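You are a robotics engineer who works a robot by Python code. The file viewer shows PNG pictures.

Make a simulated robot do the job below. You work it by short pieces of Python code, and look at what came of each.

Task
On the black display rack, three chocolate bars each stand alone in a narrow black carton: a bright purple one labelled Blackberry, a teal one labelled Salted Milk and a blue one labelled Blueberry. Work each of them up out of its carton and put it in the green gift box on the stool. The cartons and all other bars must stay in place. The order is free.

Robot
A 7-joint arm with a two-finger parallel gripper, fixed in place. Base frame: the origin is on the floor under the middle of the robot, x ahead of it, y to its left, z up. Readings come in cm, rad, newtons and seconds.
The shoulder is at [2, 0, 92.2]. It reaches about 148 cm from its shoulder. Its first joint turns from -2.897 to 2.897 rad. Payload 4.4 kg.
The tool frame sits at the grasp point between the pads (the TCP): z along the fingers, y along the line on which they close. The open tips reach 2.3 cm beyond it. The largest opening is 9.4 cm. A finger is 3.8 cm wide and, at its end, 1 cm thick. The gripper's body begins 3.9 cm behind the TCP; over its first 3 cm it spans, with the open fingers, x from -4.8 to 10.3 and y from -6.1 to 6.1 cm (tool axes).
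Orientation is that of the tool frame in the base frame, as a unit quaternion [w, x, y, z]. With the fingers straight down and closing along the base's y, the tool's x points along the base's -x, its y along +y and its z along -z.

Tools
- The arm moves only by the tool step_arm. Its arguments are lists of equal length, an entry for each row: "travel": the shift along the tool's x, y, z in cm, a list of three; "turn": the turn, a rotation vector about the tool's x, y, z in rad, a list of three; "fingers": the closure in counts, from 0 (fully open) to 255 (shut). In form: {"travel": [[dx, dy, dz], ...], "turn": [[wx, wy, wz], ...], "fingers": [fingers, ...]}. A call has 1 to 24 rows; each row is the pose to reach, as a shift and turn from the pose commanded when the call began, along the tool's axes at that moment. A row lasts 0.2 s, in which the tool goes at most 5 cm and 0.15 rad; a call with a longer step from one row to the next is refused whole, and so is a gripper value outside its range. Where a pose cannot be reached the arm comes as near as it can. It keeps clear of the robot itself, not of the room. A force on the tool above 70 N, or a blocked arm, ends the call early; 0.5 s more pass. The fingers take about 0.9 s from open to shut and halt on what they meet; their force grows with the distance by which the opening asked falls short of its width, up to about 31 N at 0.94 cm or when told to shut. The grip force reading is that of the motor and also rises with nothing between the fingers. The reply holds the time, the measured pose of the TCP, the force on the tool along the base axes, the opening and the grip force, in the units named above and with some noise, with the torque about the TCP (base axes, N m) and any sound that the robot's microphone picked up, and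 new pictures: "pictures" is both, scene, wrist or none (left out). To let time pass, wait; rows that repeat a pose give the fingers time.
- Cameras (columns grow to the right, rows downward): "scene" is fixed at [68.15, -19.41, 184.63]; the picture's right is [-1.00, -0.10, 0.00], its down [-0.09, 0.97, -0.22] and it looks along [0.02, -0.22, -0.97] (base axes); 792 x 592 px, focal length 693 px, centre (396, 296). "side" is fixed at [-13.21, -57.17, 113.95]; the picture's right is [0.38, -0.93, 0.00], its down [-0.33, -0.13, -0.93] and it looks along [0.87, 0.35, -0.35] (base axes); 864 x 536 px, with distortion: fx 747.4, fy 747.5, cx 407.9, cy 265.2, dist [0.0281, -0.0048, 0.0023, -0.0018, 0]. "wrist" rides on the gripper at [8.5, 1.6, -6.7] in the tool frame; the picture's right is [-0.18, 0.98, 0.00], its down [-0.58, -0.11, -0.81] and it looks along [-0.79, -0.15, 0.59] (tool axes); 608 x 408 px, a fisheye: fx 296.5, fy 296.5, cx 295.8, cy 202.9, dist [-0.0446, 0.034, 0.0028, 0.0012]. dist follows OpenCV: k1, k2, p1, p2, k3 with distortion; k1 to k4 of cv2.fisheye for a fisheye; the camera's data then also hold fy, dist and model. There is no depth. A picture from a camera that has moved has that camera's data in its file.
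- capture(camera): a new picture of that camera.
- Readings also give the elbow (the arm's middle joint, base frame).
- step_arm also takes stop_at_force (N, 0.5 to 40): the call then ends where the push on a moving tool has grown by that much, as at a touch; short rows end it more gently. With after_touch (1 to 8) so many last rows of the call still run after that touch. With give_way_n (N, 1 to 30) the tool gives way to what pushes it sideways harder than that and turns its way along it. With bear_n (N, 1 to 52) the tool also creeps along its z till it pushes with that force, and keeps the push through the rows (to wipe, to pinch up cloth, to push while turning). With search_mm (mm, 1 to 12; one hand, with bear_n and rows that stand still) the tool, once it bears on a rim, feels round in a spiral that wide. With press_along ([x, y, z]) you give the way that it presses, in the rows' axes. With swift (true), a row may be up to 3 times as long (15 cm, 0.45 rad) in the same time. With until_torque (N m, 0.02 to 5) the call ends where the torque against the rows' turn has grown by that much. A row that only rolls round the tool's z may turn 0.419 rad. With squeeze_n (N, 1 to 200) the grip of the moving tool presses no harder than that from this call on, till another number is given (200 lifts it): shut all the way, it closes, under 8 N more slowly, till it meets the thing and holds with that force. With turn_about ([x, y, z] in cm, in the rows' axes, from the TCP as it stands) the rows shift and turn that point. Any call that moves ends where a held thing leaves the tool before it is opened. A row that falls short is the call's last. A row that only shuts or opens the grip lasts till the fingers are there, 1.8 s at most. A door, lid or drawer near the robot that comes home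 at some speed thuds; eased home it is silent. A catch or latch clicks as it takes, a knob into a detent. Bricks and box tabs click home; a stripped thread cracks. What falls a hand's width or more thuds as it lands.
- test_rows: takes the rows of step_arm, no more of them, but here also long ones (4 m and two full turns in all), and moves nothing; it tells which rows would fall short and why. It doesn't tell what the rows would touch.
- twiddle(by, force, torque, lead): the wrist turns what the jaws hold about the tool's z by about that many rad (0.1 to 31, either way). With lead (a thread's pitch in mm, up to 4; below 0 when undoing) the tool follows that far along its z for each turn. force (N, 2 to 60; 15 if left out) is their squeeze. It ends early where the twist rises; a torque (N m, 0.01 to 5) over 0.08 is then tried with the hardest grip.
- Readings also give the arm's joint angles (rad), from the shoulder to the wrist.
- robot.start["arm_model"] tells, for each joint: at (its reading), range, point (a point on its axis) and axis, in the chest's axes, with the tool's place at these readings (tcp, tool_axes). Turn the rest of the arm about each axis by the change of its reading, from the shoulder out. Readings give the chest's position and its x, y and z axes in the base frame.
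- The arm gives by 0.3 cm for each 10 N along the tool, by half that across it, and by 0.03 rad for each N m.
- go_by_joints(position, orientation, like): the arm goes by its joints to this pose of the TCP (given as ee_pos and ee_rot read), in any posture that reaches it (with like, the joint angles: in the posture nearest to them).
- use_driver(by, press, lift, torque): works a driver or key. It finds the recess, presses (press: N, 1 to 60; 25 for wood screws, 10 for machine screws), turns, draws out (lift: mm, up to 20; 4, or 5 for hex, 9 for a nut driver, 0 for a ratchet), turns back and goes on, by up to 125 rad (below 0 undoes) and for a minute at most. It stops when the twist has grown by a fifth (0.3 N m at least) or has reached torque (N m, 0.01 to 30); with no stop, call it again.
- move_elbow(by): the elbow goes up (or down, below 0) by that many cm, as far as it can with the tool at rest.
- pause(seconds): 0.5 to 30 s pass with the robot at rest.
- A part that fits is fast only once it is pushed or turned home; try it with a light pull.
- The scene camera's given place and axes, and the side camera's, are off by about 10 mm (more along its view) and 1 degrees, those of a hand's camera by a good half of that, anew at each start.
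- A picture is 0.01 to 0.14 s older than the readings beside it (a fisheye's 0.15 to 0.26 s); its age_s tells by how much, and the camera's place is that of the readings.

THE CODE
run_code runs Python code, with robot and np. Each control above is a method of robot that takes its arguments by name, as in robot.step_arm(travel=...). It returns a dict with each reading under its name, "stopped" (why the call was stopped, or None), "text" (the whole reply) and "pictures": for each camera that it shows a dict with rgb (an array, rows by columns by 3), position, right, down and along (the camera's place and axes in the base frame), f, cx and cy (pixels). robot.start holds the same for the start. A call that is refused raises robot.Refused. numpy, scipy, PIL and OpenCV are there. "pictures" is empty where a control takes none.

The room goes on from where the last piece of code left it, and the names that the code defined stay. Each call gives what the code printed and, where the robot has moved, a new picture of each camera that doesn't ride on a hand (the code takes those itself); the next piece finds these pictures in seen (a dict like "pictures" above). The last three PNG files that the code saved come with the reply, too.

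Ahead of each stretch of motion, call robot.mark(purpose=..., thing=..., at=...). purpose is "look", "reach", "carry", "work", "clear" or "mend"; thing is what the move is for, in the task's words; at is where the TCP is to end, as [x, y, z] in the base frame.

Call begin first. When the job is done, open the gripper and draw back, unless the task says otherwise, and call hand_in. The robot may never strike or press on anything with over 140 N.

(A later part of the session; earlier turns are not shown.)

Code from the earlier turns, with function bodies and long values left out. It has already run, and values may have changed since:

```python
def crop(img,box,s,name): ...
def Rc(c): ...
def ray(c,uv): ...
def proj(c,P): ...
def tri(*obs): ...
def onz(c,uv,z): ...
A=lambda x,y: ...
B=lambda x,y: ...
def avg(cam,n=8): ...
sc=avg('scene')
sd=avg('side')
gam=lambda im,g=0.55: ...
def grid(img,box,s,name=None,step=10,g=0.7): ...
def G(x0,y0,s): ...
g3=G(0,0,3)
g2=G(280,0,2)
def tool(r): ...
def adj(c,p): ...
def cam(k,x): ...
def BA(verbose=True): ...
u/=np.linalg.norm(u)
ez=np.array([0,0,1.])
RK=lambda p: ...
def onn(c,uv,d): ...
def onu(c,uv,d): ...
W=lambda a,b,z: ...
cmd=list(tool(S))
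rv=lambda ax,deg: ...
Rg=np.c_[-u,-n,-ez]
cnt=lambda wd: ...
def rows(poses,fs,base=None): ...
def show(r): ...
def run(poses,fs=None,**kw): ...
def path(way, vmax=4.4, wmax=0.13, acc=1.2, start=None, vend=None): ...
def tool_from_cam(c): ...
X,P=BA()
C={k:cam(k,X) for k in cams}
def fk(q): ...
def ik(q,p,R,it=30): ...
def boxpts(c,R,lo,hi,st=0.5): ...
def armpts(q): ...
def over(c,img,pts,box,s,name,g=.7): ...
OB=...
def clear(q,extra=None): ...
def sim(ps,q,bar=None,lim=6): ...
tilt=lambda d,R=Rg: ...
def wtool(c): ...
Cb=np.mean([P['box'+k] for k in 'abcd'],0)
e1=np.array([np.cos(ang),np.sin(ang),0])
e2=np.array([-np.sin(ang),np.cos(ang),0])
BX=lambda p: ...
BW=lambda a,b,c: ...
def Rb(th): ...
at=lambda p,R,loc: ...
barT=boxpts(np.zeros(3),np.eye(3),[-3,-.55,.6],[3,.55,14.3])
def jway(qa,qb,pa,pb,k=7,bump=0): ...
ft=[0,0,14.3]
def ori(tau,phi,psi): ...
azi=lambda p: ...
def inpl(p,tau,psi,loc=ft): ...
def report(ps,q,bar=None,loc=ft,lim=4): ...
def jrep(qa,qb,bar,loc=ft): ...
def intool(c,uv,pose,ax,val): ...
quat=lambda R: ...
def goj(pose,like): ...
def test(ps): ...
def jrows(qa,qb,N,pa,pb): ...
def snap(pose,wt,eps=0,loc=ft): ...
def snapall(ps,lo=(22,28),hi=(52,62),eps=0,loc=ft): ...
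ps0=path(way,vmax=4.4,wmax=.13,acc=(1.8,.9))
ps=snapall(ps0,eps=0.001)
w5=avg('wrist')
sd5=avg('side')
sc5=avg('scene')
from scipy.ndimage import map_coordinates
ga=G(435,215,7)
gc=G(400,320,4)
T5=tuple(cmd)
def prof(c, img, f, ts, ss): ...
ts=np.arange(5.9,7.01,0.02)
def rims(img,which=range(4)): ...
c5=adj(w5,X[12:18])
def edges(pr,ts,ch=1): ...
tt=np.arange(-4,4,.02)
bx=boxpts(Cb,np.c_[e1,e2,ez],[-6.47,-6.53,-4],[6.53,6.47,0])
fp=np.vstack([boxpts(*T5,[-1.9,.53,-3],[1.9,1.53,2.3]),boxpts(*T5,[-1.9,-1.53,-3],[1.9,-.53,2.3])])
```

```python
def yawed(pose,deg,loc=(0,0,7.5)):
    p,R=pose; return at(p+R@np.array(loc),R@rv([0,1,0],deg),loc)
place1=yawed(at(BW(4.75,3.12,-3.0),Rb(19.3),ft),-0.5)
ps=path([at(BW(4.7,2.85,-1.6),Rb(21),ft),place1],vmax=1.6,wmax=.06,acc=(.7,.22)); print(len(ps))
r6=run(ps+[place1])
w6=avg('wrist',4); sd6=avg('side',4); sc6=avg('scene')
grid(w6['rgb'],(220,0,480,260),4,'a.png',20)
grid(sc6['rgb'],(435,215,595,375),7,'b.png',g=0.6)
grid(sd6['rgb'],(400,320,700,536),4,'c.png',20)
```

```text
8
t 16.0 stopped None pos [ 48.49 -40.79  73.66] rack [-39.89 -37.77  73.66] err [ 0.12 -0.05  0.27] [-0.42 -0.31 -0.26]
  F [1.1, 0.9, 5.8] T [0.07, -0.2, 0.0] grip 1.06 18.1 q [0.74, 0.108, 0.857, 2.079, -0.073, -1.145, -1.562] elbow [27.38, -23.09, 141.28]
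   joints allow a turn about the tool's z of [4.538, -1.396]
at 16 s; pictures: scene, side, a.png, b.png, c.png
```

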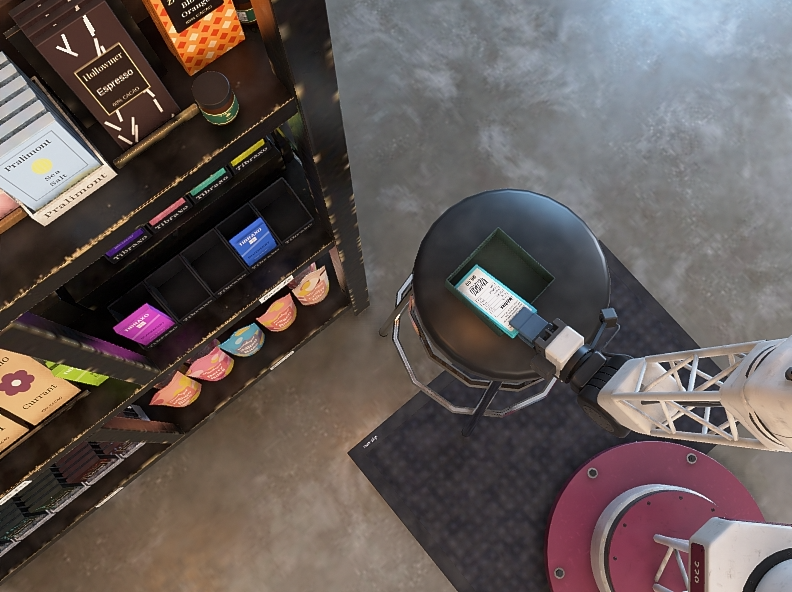

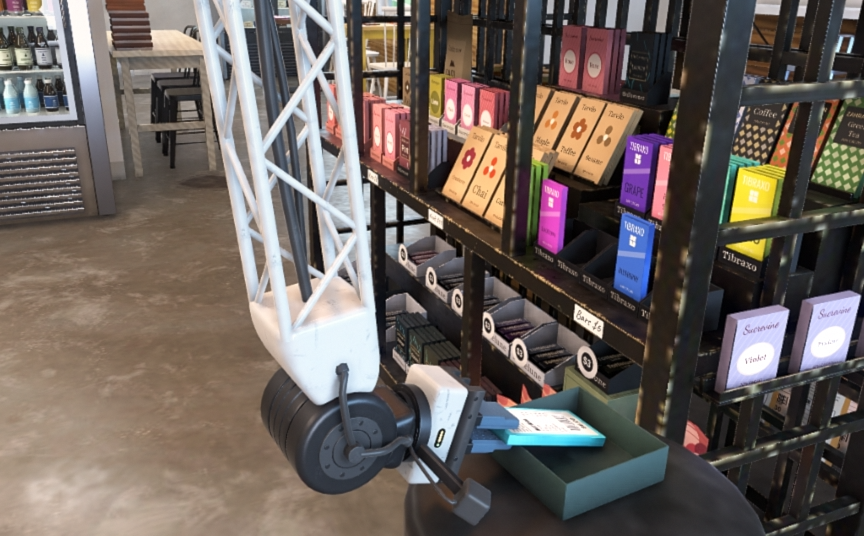

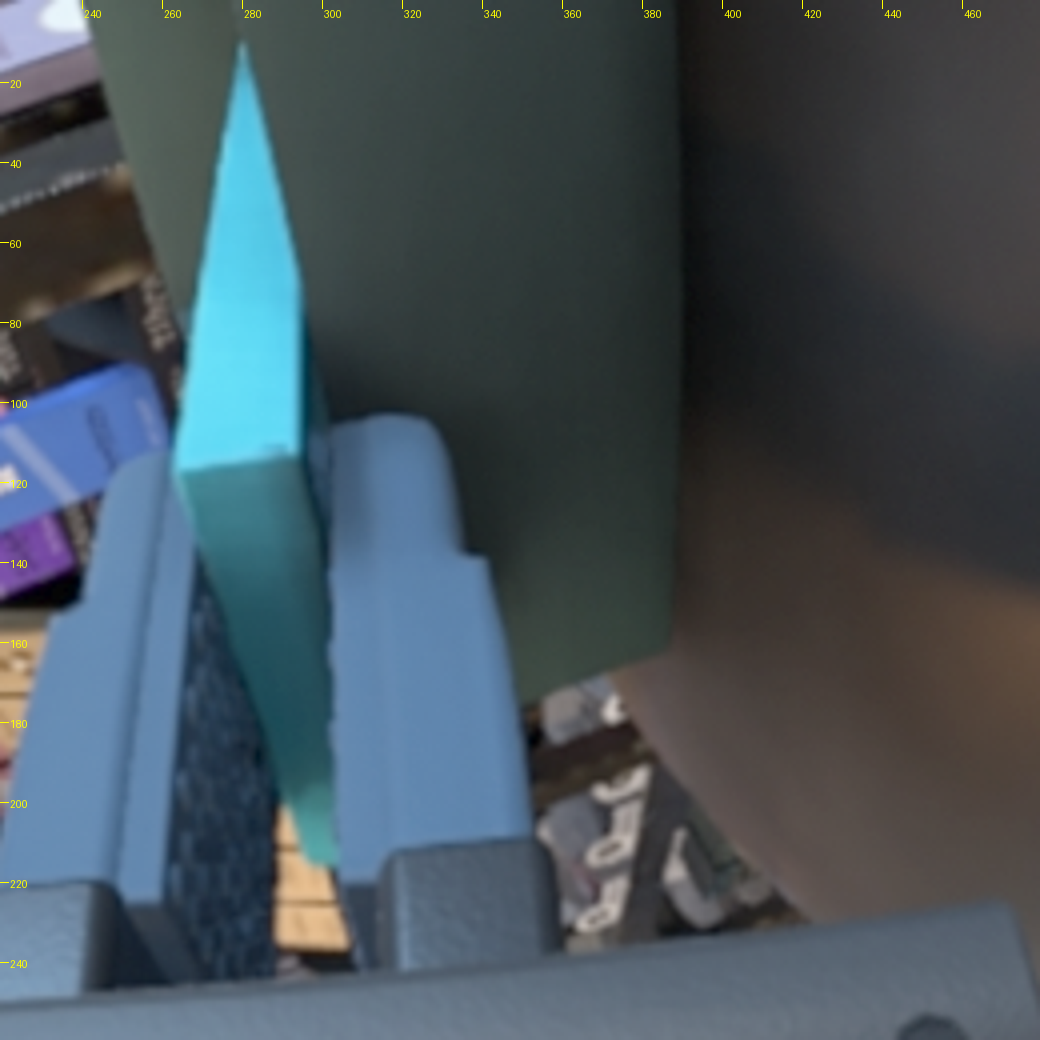

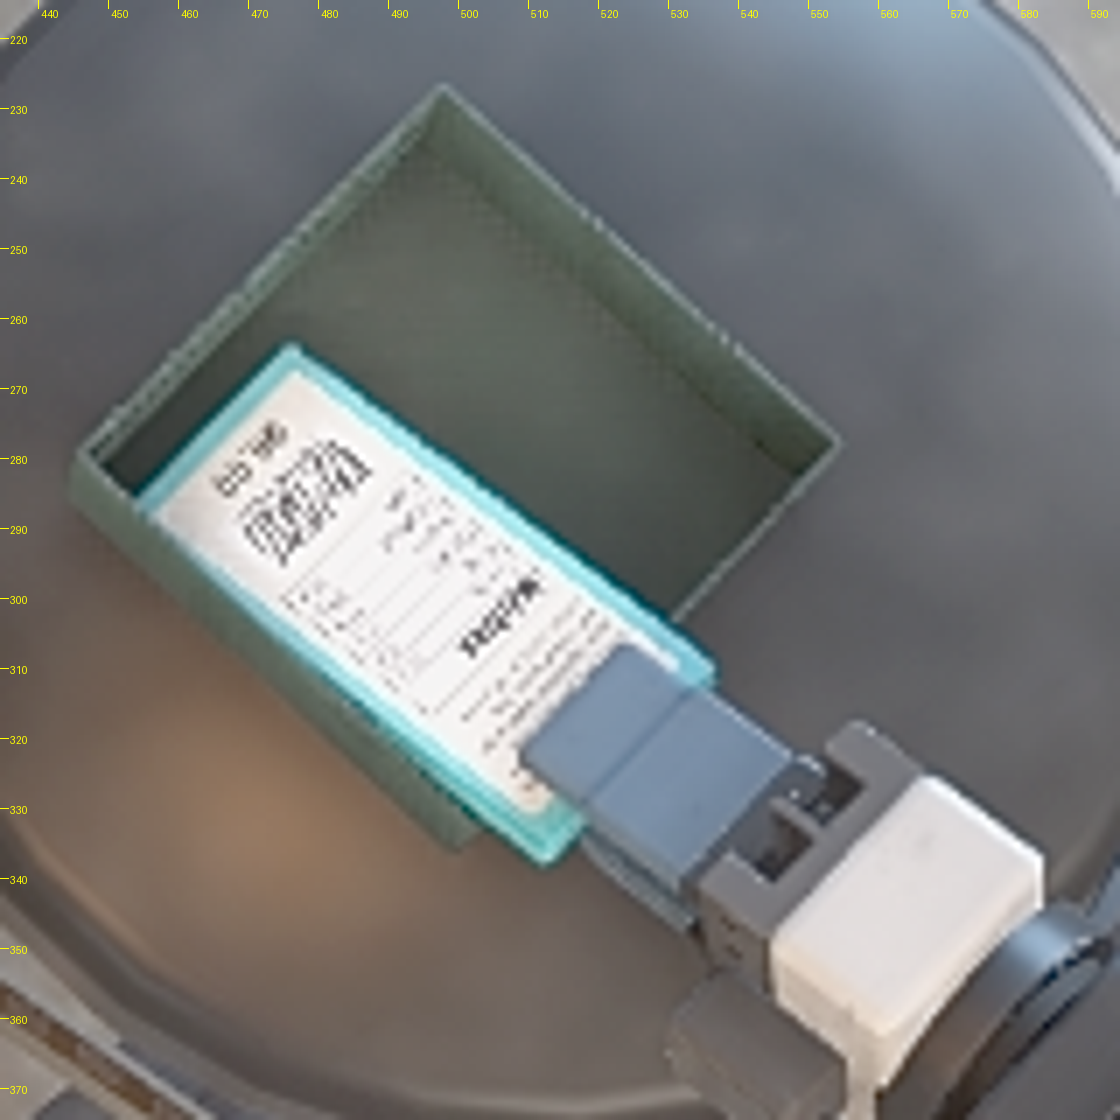

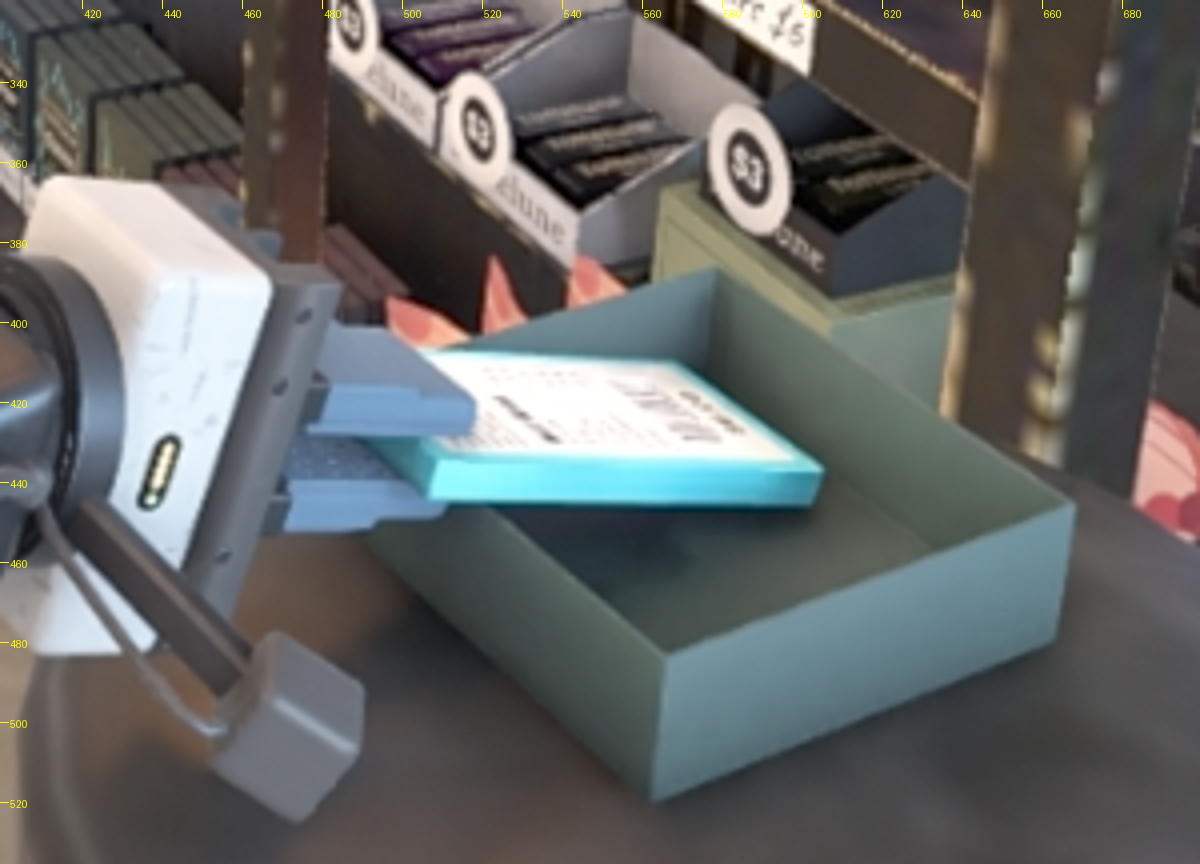

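```python
def rims(img,zs=0):
    out={}
    for nm,f in {'+e1':lambda s,t:BW(t,s,zs),'-e1':lambda s,t:BW(-t,s,zs),'+e2':lambda s,t:BW(s,t,zs),'-e2':lambda s,t:BW(s,-t,zs)}.items():
        out[nm]=[round(float(ts[prof(C['sc'],img,f,ts,np.linspace(a,a+3.5,40))[:,1].argmax()]),2) for a in (-5.5,-1.75,2)]
    print(out)
rims(sc6['rgb'])
for nm,(a,b) in {'foot -e2 top':((290,341),(826,468)),'head -e2 top':((718,665),(440,459))}.items():
    p,e=tri((C['sc'],ga(*a)),(C['sd'],gc(*b))); print(nm,BX(p),e,'tool',cmd[1].T@(p-cmd[0]))
robot.mark(purpose='clear',thing='teal Salted Milk bar',at=(cmd[0]+cmd[1]@[0,0,-3]).tolist())
r7=run([tuple(cmd)],[cnt(2.6)])
w7=avg('wrist',4); sd7=avg('side',4); sc7=avg('scene')
rims(sc7['rgb'])
grid(w7['rgb'],(220,0,480,260),4,'a.png',20)
grid(sc7['rgb'],(435,215,595,375),7,'b.png',g=0.6)
grid(sd7['rgb'],(465,350,680,530),6,'c.png',20)
```

```text
{'+e1': [6.36, 6.36, 6.36], '-e1': [6.42, 6.4, 5.9], '+e2': [5.9, 5.9, 5.9], '-e2': [6.34, 6.36, 6.34]}
foot -e2 top [ 4.95  0.23 -2.51] [0.02, 0.02] tool [ 2.95 -0.52 14.3 ]
head -e2 top [-7.87  0.28  1.79] [0.04, 0.04] tool [ 2.78 -0.35  0.78]
t 17.2 stopped None pos [ 48.53 -40.81  73.68] rack [-39.88 -37.73  73.68] err [ 0.16 -0.07  0.29] [-0.38 -0.39 -0.2 ]
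  F [0.4, -0.3, 0.5] T [0.01, 0.04, 0.01] grip 2.56 0.1 q [0.74, 0.108, 0.859, 2.079, -0.073, -1.147, -1.56] elbow [27.38, -23.09, 141.28]
   mean force [0.2, -0.02, 1.68]
   joints allow a turn about the tool's z of [4.538, -1.396]
{'+e1': [6.46, 6.46, 6.44], '-e1': [6.32, 6.32, 6.22], '+e2': [5.9, 5.9, 5.9], '-e2': [6.36, 6.34, 6.32]}
at 18 s; pictures: scene, side, a.png, b.png, c.png
```

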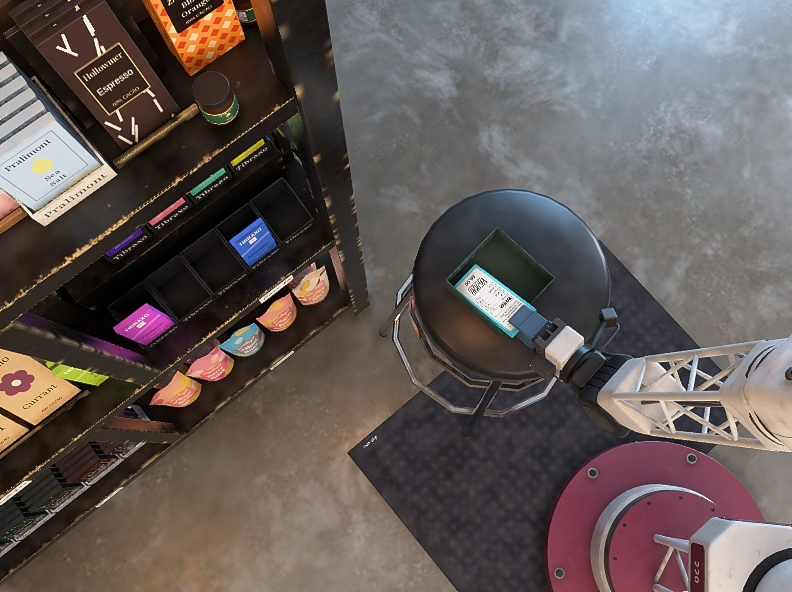

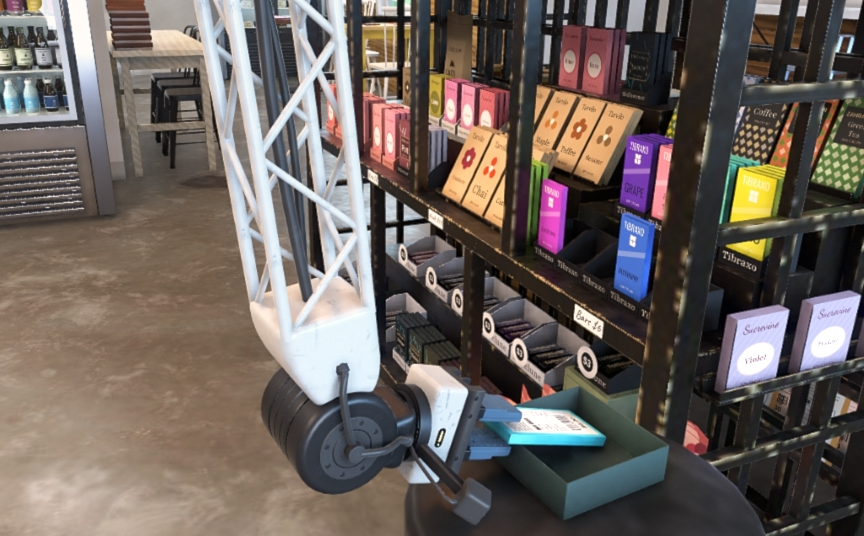

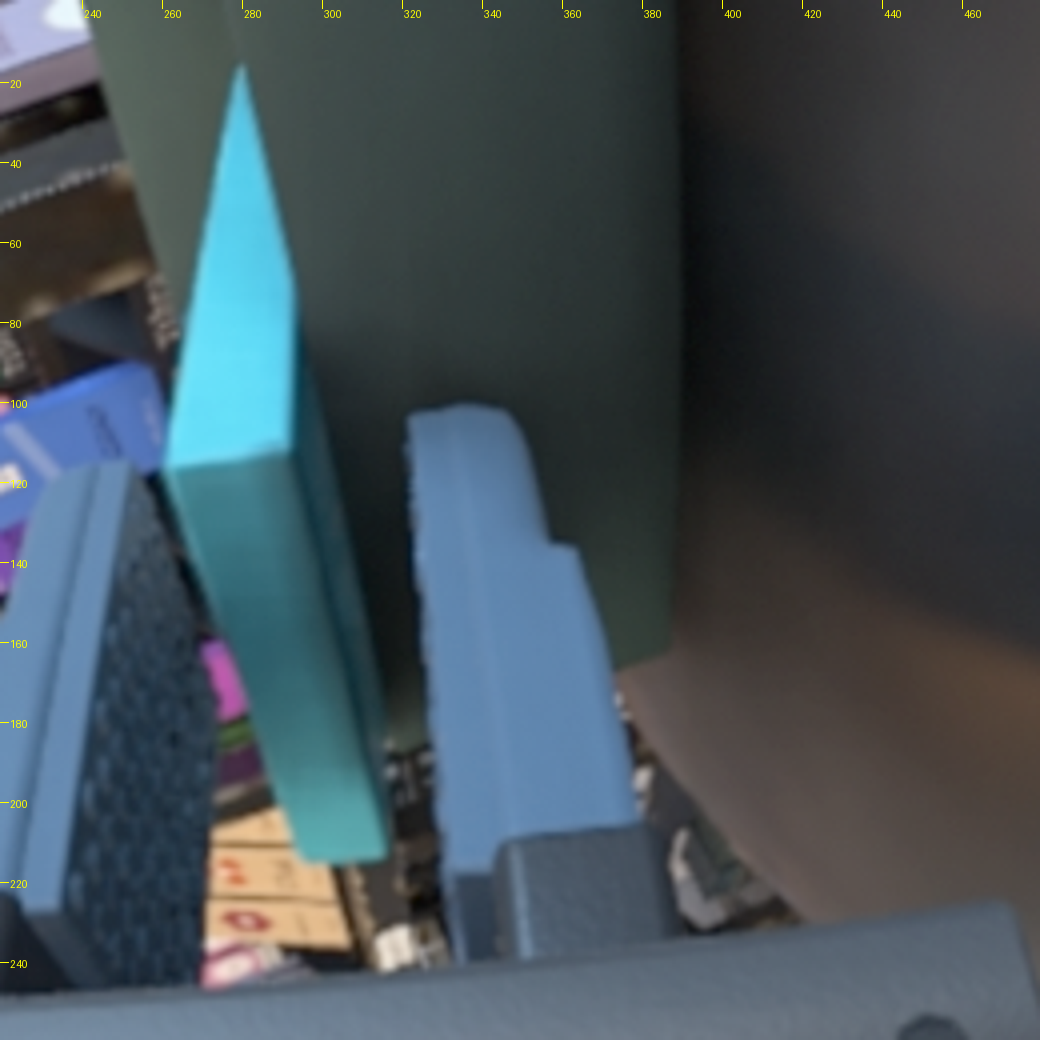

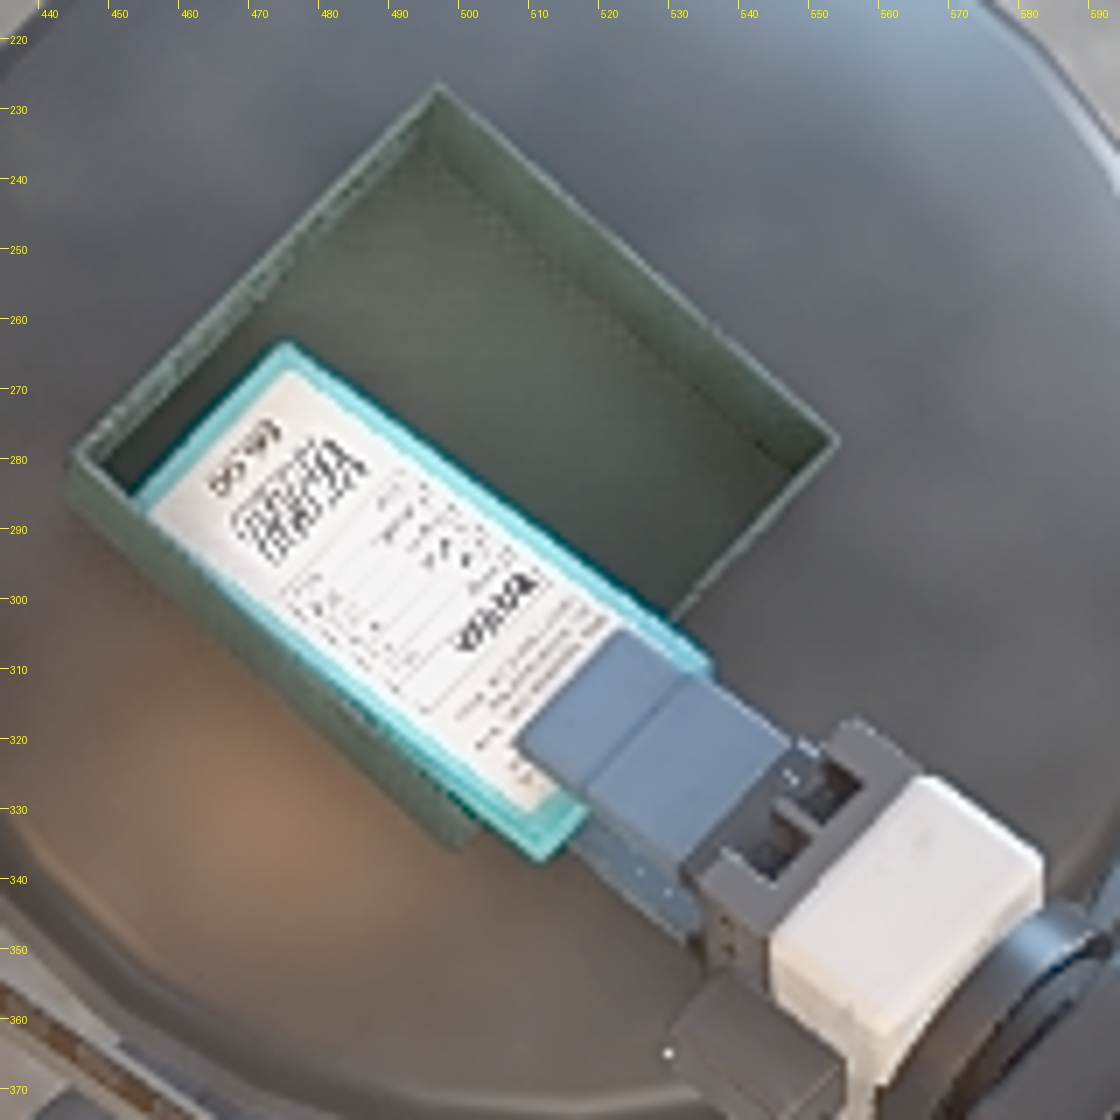

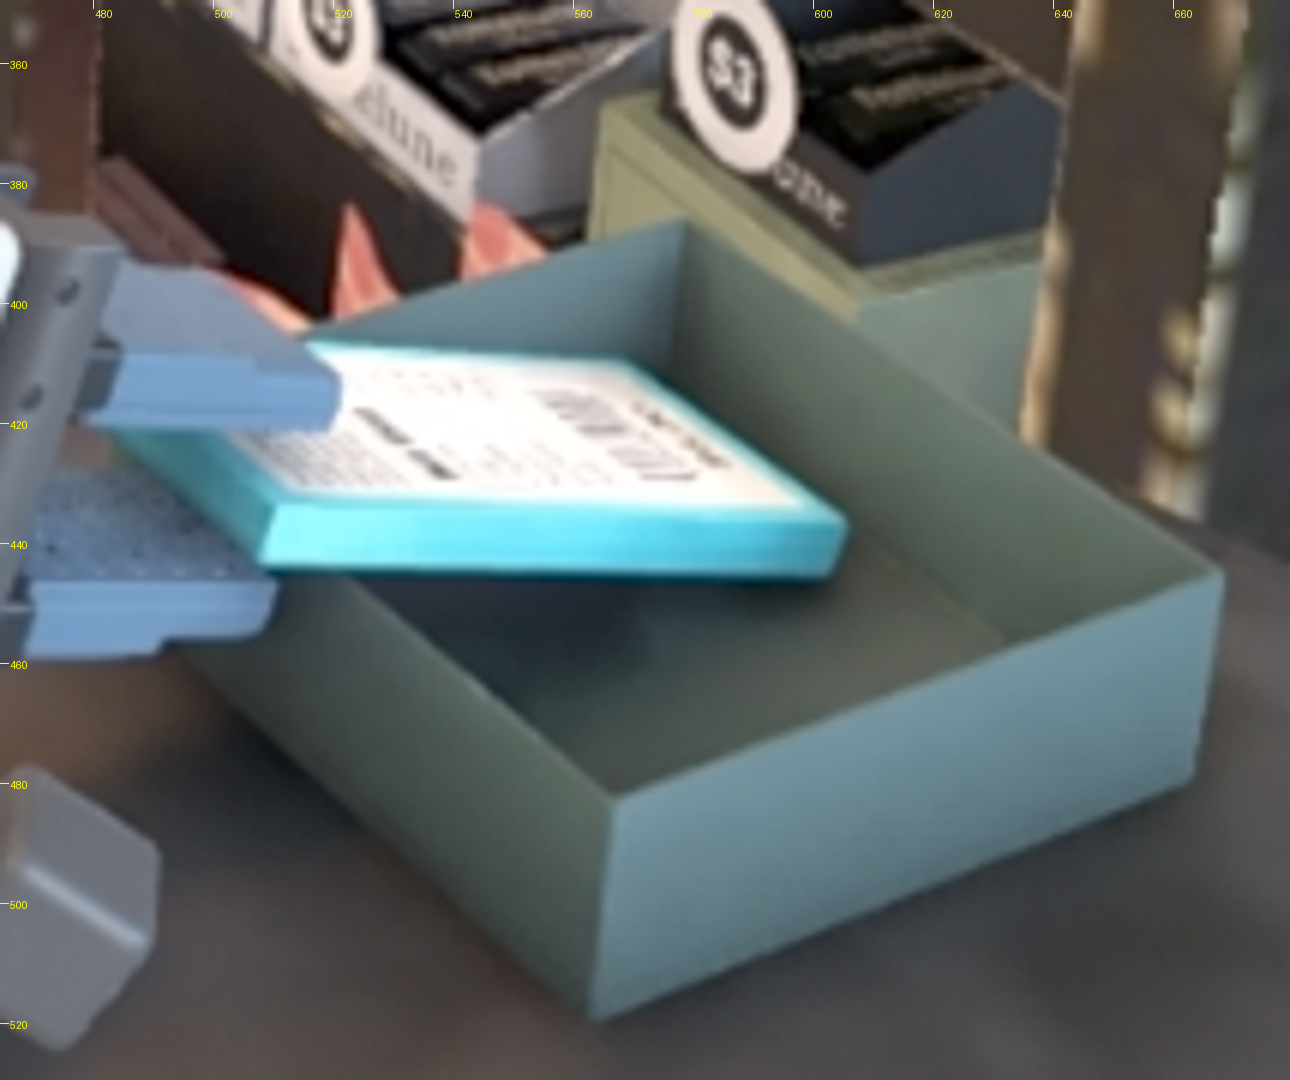

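```python
grid(sc5['rgb'],(600,288,640,328),20,'a.png',5,g=0.6)
grid(sd5['rgb'],(452,425,507,485),15,'b.png',5)
grid(sd['rgb'],(600,0,780,440),3,'c.png',20,g=.5)
for uv in [g2(820,0),g2(786,290),g2(752,560),g2(725,720)]: print('postR left edge',RK(onn(C['sd'],uv,-5.05)))
for uv in [g3(880,292),g3(950,545),g3(1000,722)]: print('sc',RK(onn(C['sc'],uv,-5.05)))
```

```text
postR left edge [-24.15  -5.05 112.2 ]
postR left edge [-24.64  -5.05  95.65]
postR left edge [-24.87  -5.05  78.04]
postR left edge [-24.36  -5.05  66.14]
sc [-25.02  -5.05 118.03]
sc [-24.99  -5.05  95.31]
sc [-25.01  -5.05  68.6 ]
at 18 s; pictures: a.png, b.png, c.png
```

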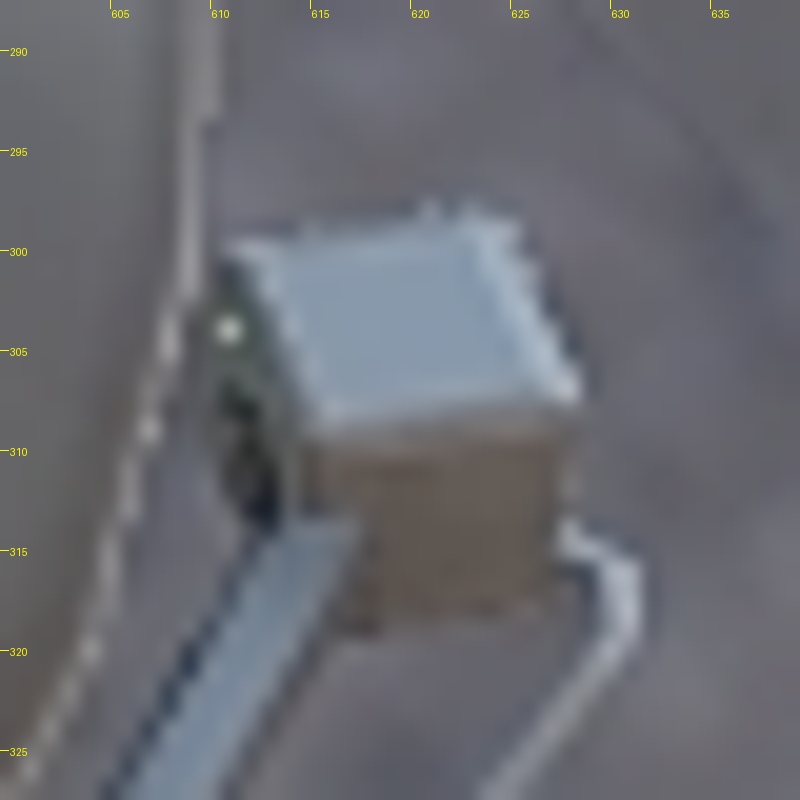

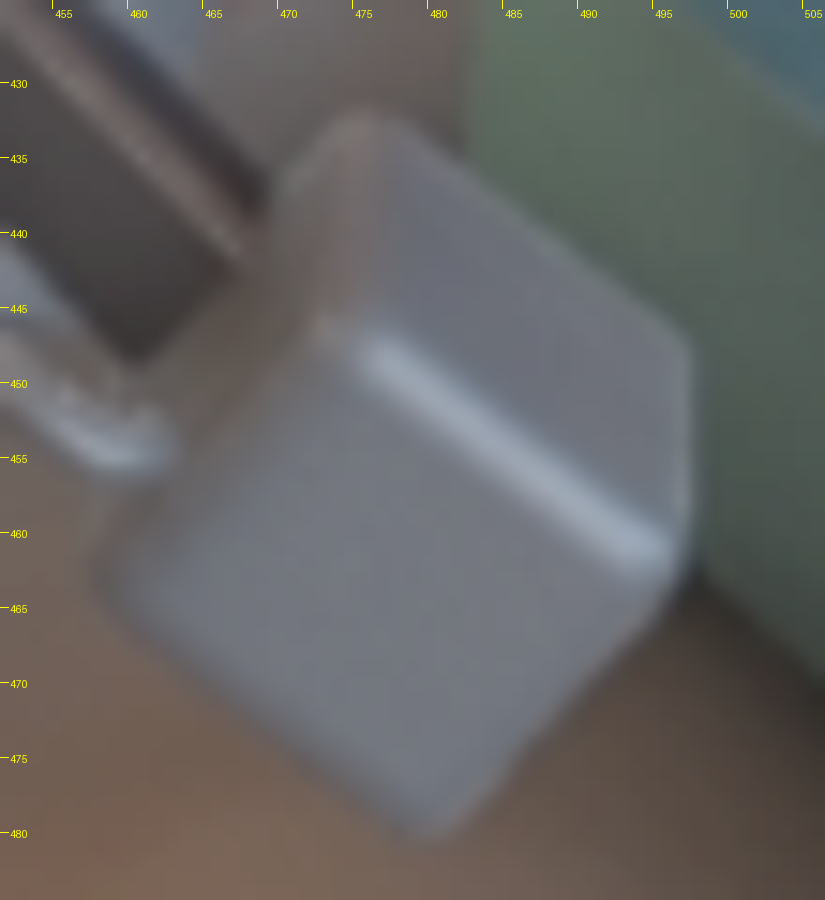

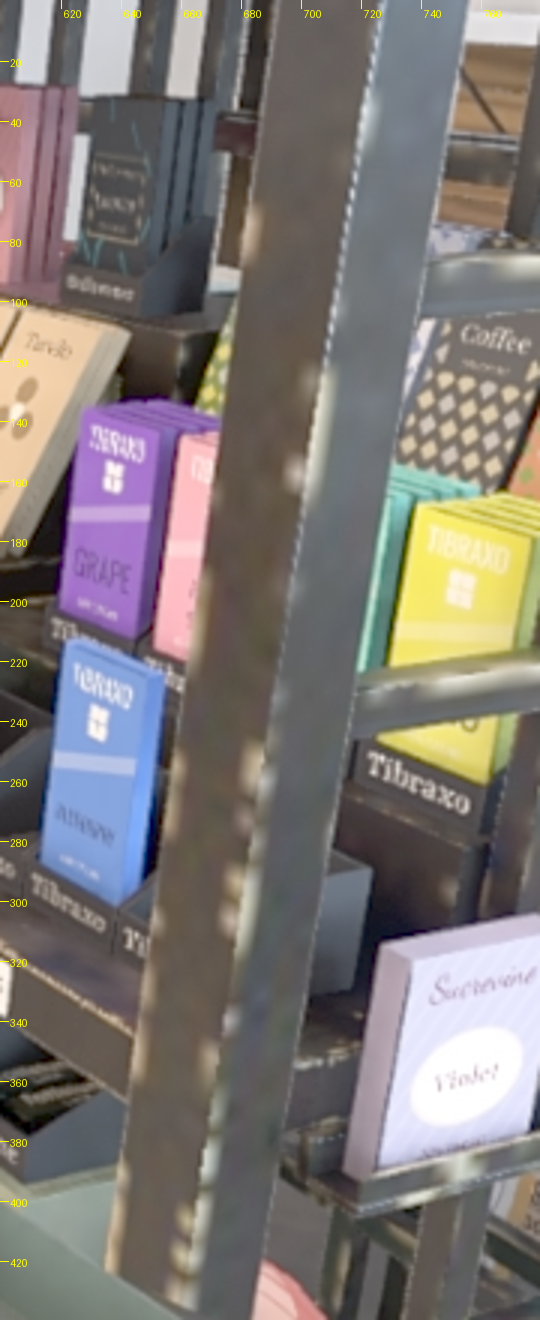

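```python
p,e=tri((C['sc'],G(600,288,20)(522,218)),(C['sd'],G(452,425,15)(692,565))); print(T5[1].T@(p-T5[0]),e)
OB['postR']=([-31,-5.3,0],[-24.8,0,200])
pad=np.array([0,0,1.45])
LEAN=10
Lp=rv([0,1,0],-LEAN); print('wrist side',(Rg@Lp@[0,0,-1])@u)
# bar frame = where the tool would be for a centred straight grip; H maps it to the real tool pose
def mkH(off,L): return lambda pose:(pose[0]+pose[1]@(pad+[off,0,0]-L@pad),pose[1]@L)
Hp=mkH(1.1,Lp)
Bp=(W(7.2,0.12,83.15),Rg); Gp=Hp(Bp); print(RK(Gp[0]))
Rp=Gp[1]; gu,gn,gz=RK(Gp[0])
tcp=[0,0,0]
p0,R0=cmd
way=[(p0+R0@[0,0,-2.6],R0),(p0+R0@[0,0,-3.4]+ez*2.2+e2*1.5,Rb(23)),
     inpl(W(-32,-37,81.5),57,-39.5,tcp),inpl(W(-23,-31,85),44,-41,tcp),inpl(W(-13,-23.5,87),30,-42.5,tcp),inpl(W(-4,-15,87.3),19,-44,tcp),
     (W(2.2,-7.5,86.6),tilt(10,Rp)),(W(gu-1.1,-3.3,86.1),tilt(7,Rp)),(W(gu-.2,-0.6,85.6),tilt(4.5,Rp)),(W(gu,gn-.03,84.3),tilt(1.3,Rp)),Gp]
ps0=path(way,vmax=4.5,wmax=.135,acc=(1.1,.45)); print(len(ps0))
ps=snapall(ps0,lo=(19,27),hi=(54,64),loc=tcp)
report(ps,r7['joint angles'],None,tcp)
for eps in (-.012,-.009,-.006,-.004,-.002,0,.002,.004,.006,.009,.012):
    print(eps,test(snapall(ps0,lo=(19,27),hi=(54,64),loc=tcp,eps=eps)[:24])[:90])
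```

```text
[11.46  1.7  -7.77] [0.06, 0.06]
wrist side -0.17364817766693033
[ 5.85  0.12 83.13]
23
[-40.09 -38.53  73.48] [-9.4   2.98  1.81] z 73.5 [ 0.74  0.1   0.86  2.09 -0.08 -1.15 -1.56] {}
[-40.24 -40.14  74.09] [-11.01   3.01   2.43] z 74.1 [ 0.75  0.08  0.86  2.12 -0.08 -1.15 -1.56] {}
[-39.13 -41.21  76.35] [-11.95   4.24   4.68] z 76.3 [ 0.71  0.03  0.82  2.17 -0.04 -1.06 -1.57] {}
[-36.43 -40.23  78.9 ] [-10.67   6.81   7.23] z 78.9 [ 0.66  0.01  0.75  2.19 -0.   -0.9  -1.55] {}
[-33.21 -37.84  80.87] [-7.94  9.74  9.2 ] z 80.9 [ 0.61  0.01  0.69  2.17 -0.   -0.75 -1.5 ] {}
[-29.76 -35.55  82.57] [-5.29 12.92 10.91] z 82.6 [ 0.57  0.02  0.63  2.14 -0.   -0.59 -1.44] {}
[-26.22 -33.22  84.  ] [-2.57 16.17 12.33] z 84.0 [ 0.52  0.05  0.57  2.1  -0.   -0.43 -1.39] {}
[-22.65 -30.75  85.09] [ 0.28 19.45 13.43] z 85.1 [ 0.49  0.08  0.53  2.04 -0.   -0.27 -1.34] {}
[-19.08 -28.21  86.01] [ 3.2  22.71 14.34] z 86.0 [ 0.45  0.13  0.49  1.98 -0.   -0.12 -1.29] {}
[-15.55 -25.56  86.72] [ 6.23 25.92 15.05] z 86.7 [ 0.42  0.18  0.44  1.91  0.    0.02 -1.25] {}
[-12.1  -22.73  87.05] [ 9.42 29.04 15.38] z 87.0 [ 0.39  0.25  0.39  1.84 -0.    0.15 -1.22] {}
[ -8.76 -19.75  87.2 ] [12.75 32.02 15.53] z 87.2 [ 0.37  0.32  0.36  1.76 -0.01  0.28 -1.18] {}
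[ -5.56 -16.63  87.29] [16.21 34.86 15.62] z 87.3 [ 0.35  0.39  0.33  1.67 -0.01  0.4  -1.15] {}
[ -2.63 -13.5   87.25] [19.65 37.42 15.58] z 87.2 [ 0.34  0.46  0.3   1.58  0.03  0.5  -1.17] {}
[ -0.13 -10.59  86.96] [22.83 39.58 15.3 ] z 87.0 [ 0.34  0.52  0.27  1.5   0.09  0.58 -1.21] {}
[ 1.93 -7.89 86.64] [25.73 41.32 14.98] z 86.6 [ 0.34  0.58  0.25  1.42  0.13  0.65 -1.23] {}
[ 3.58 -5.46 86.38] [28.34 42.7  14.71] z 86.4 [ 0.33  0.64  0.23  1.36  0.14  0.72 -1.23] {}
[ 4.77 -3.26 86.09] [30.65 43.63 14.43] z 86.1 [ 0.33  0.69  0.21  1.29  0.15  0.77 -1.23] {'postL': (2.8, 'wrist')}
[ 5.43 -1.32 85.82] [32.65 44.08 14.16] z 85.8 [ 0.34  0.73  0.19  1.24  0.16  0.82 -1.23] {'upper': (3.2, 'fore'), 'postL': (2.4, 'wrist')}
[ 5.78 -0.18 85.13] [33.83 44.29 13.46] z 85.1 [ 0.34  0.77  0.17  1.2   0.17  0.88 -1.24] {'upper': (2.9, 'fore'), 'postL': (2.5, 'wrist')}
[ 5.85  0.1  84.15] [34.11 44.33 12.49] z 84.2 [ 0.35  0.79  0.17  1.18  0.19  0.92 -1.24] {'upper': (3.2, 'fore'), 'postL': (2.6, 'body')}
[ 5.85  0.12 83.42] [34.13 44.33 11.76] z 83.4 [ 0.35  0.8   0.17  1.17  0.2   0.93 -1.24] {'upper': (3.6, 'fore'), 'postL': (2.6, 'body')}
[ 5.85  0.12 83.13] [34.13 44.33 11.46] z 83.1 [ 0.35  0.81  0.17  1.17  0.2   0.93 -1.25] {'upper': (3.8, 'fore'), 'postL': (2.6, 'body')}
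-0.012 would fall short: row 11, 12, 13, 14, 15, 16, 17, 18, 19, 20, 21, 22, 23 (row 11: the arm 
-0.009 would fall short: row 11, 12, 13, 14, 15, 16, 17, 18, 19, 20, 21, 22, 23 (row 11: the arm 
-0.006 would fall short: row 11, 12, 13, 14, 15, 16, 17 (row 11: the arm can't take that pose fro
-0.004 every row is in reach
-0.002 every row is in reach
0 every row is in reach
0.002 every row is in reach
0.004 every row is in reach
0.006 every row is in reach
0.009 would fall short: row 11, 12, 13, 14, 15, 16, 17, 18 (row 11: the arm can't take that pose
0.012 would fall short: row 11, 12, 13, 14, 15, 16, 17, 18, 19, 20, 21, 22, 23 (row 11: the arm
at 18 s; pictures: scene, side
```

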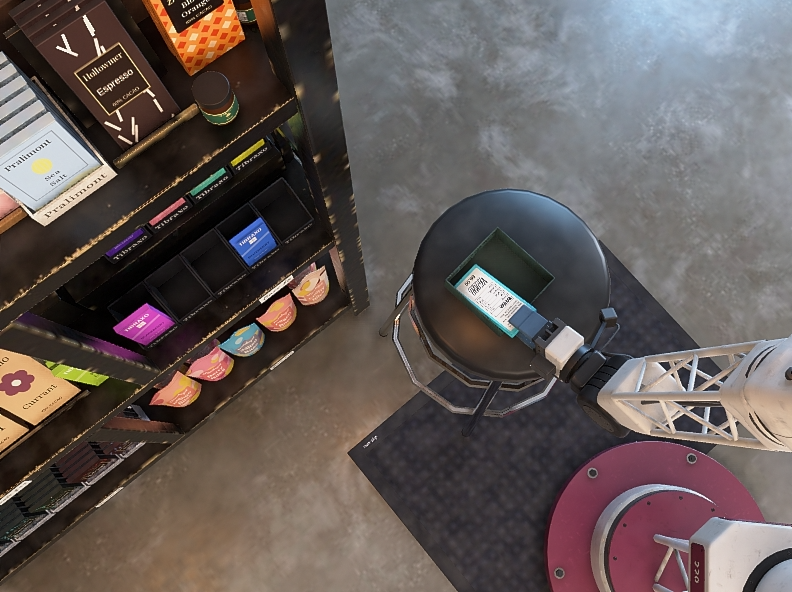

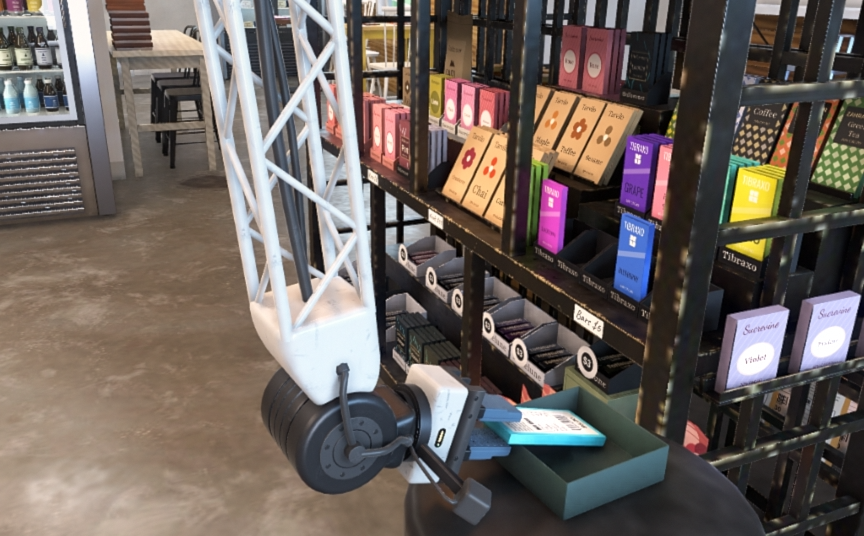

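```python
Lp=rv([0,1,0],-8); Hp=mkH(1.1,Lp)
Bp=(W(7.2,0.12,83.2),Rg); Gp=Hp(Bp); Rp=Gp[1]; gu,gn,gz=RK(Gp[0])
way=[(p0+R0@[0,0,-3.0],R0),(p0+R0@[0,0,-4.1]+ez*2.0+e2*1.5,Rb(23)),
     inpl(W(-32,-37.5,81.5),57,-39.5,tcp),inpl(W(-23,-31,85),44,-41,tcp),inpl(W(-13,-23.5,87),30,-42.5,tcp),inpl(W(-4,-15,87.3),19,-44,tcp),
     (W(2.0,-7.5,86.6),tilt(10,Rp)),(W(gu-1.3,-3.3,86.1),tilt(7,Rp)),(W(gu-.3,-0.6,85.6),tilt(4.5,Rp)),(W(gu,gn-.03,84.3),tilt(1.3,Rp)),Gp]
ps0=path(way,vmax=4.5,wmax=.135,acc=(1.1,.45)); print(len(ps0))
ps=snapall(ps0,lo=(19,27),hi=(54,64),loc=tcp,eps=.001)
report(ps,r7['joint angles'],None,tcp,lim=3)
ok=[test(snapall(ps0,lo=(19,27),hi=(54,64),loc=tcp,eps=e)) for e in(-.002,.001,.004)]; print(ok)
if all(o=='every row is in reach' for o in ok):
    robot.mark(purpose='reach',thing='purple Blackberry bar',at=Gp[0].tolist())
    fs=np.interp(np.arange(len(ps)),[0,1,4],[cnt(2.6),cnt(2.6),cnt(4.0)]).round()
    r8=run(ps,fs)
    w8=avg('wrist'); sd8=avg('side'); sc8=avg('scene')
    grid(w8['rgb'],(180,20,440,260),4,'a.png',20)
    grid(sd8['rgb'],(480,0,680,300),4,'b.png',20)
    grid(sc8['rgb'],(435,215,595,375),7,'c.png',g=0.6)
```

```text
24
[-40.09 -38.49  73.47] [-9.35  2.98  1.8 ] z 73.5 [ 0.74  0.1   0.86  2.09 -0.08 -1.15 -1.56] {}
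[-40.28 -40.02  73.95] [-10.9    2.96   2.29] z 74.0 [ 0.75  0.08  0.86  2.12 -0.08 -1.16 -1.56] {}
[-39.63 -41.64  75.77] [-12.44   3.78   4.11] z 75.8 [ 0.73  0.04  0.84  2.16 -0.06 -1.1  -1.56] {}
[-37.24 -41.32  78.34] [-11.85   6.12   6.68] z 78.3 [ 0.67  0.    0.77  2.2  -0.01 -0.95 -1.56] {}
[-34.16 -39.11  80.36] [-9.31  8.94  8.69] z 80.4 [ 0.63  0.    0.7   2.19 -0.   -0.8  -1.51] {}
[-30.94 -36.77  82.02] [-6.63 11.88 10.36] z 82.0 [ 0.58  0.01  0.65  2.16 -0.   -0.65 -1.46] {}
[-27.63 -34.41  83.47] [-3.91 14.91 11.8 ] z 83.5 [ 0.54  0.03  0.59  2.12 -0.   -0.49 -1.41] {}
[-24.28 -31.95  84.63] [-1.09 17.96 12.97] z 84.6 [ 0.5   0.07  0.55  2.07 -0.   -0.34 -1.36] {}
[-20.88 -29.46  85.56] [ 1.76 21.06 13.89] z 85.6 [ 0.47  0.11  0.51  2.01 -0.01 -0.2  -1.31] {}
[-17.45 -26.97  86.37] [ 4.62 24.2  14.71] z 86.4 [ 0.44  0.15  0.47  1.95 -0.02 -0.05 -1.25] {}
[-14.05 -24.37  86.92] [ 7.58 27.28 15.25] z 86.9 [ 0.41  0.21  0.43  1.88  0.01  0.08 -1.25] {}
[-10.76 -21.58  87.12] [10.72 30.24 15.45] z 87.1 [ 0.38  0.27  0.39  1.8   0.01  0.2  -1.21] {}
[ -7.58 -18.66  87.24] [13.97 33.07 15.57] z 87.2 [ 0.36  0.34  0.36  1.72 -0.01  0.32 -1.17] {}
[ -4.56 -15.6   87.3 ] [17.35 35.74 15.63] z 87.3 [ 0.35  0.4   0.33  1.63 -0.01  0.43 -1.14] {}
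[ -1.91 -12.61  87.18] [20.61 38.04 15.52] z 87.2 [ 0.34  0.47  0.3   1.55  0.03  0.53 -1.16] {}
[ 0.32 -9.82 86.87] [23.63 39.94 15.21] z 86.9 [ 0.33  0.54  0.27  1.47  0.06  0.61 -1.18] {}
[ 2.16 -7.26 86.58] [26.38 41.49 14.91] z 86.6 [ 0.33  0.6   0.25  1.4   0.08  0.68 -1.18] {}
[ 3.69 -4.98 86.32] [28.82 42.75 14.66] z 86.3 [ 0.33  0.65  0.23  1.33  0.09  0.74 -1.19] {}
[ 4.76 -2.92 86.05] [30.99 43.59 14.38] z 86.0 [ 0.33  0.7   0.21  1.27  0.1   0.8  -1.19] {'postL': (2.1, 'wrist')}
[ 5.4  -1.13 85.78] [32.84 44.03 14.12] z 85.8 [ 0.34  0.74  0.19  1.22  0.11  0.85 -1.19] {'upper': (2.9, 'fore'), 'postL': (1.9, 'wrist')}
[ 5.8  -0.14 85.07] [33.87 44.31 13.4 ] z 85.1 [ 0.34  0.77  0.18  1.19  0.13  0.9  -1.2 ] {'upper': (2.7, 'fore'), 'postL': (2.0, 'wrist')}
[ 5.9   0.1  84.15] [34.11 44.38 12.48] z 84.1 [ 0.34  0.79  0.18  1.17  0.15  0.93 -1.21] {'postL': (2.2, 'wrist')}
[ 5.9   0.12 83.46] [34.14 44.38 11.8 ] z 83.5 [ 0.34  0.8   0.18  1.16  0.15  0.94 -1.21] {'postL': (2.2, 'wrist')}
[ 5.9   0.12 83.19] [34.14 44.38 11.52] z 83.2 [ 0.34  0.81  0.18  1.16  0.16  0.94 -1.21] {'postL': (2.3, 'wrist')}
['every row is in reach', 'every row is in reach', 'every row is in reach']
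t 22.9 stopped None pos [107.75 -35.21  83.16] rack [ 6.02  0.11 83.16] err [ 0.08  0.09 -0.03] [ 0.04 -0.29 -0.01]
  F [0.0, -0.1, 0.3] T [0.02, 0.02, -0.02] grip 4.01 0.0 q [0.342, 0.789, 0.211, 1.14, 0.157, 0.944, -1.216] elbow [53.81, -18.71, 130.17]
   joints allow a turn about the tool's z of [4.189, -1.745]
at 23 s; pictures: scene, side, a.png, b.png, c.png
```

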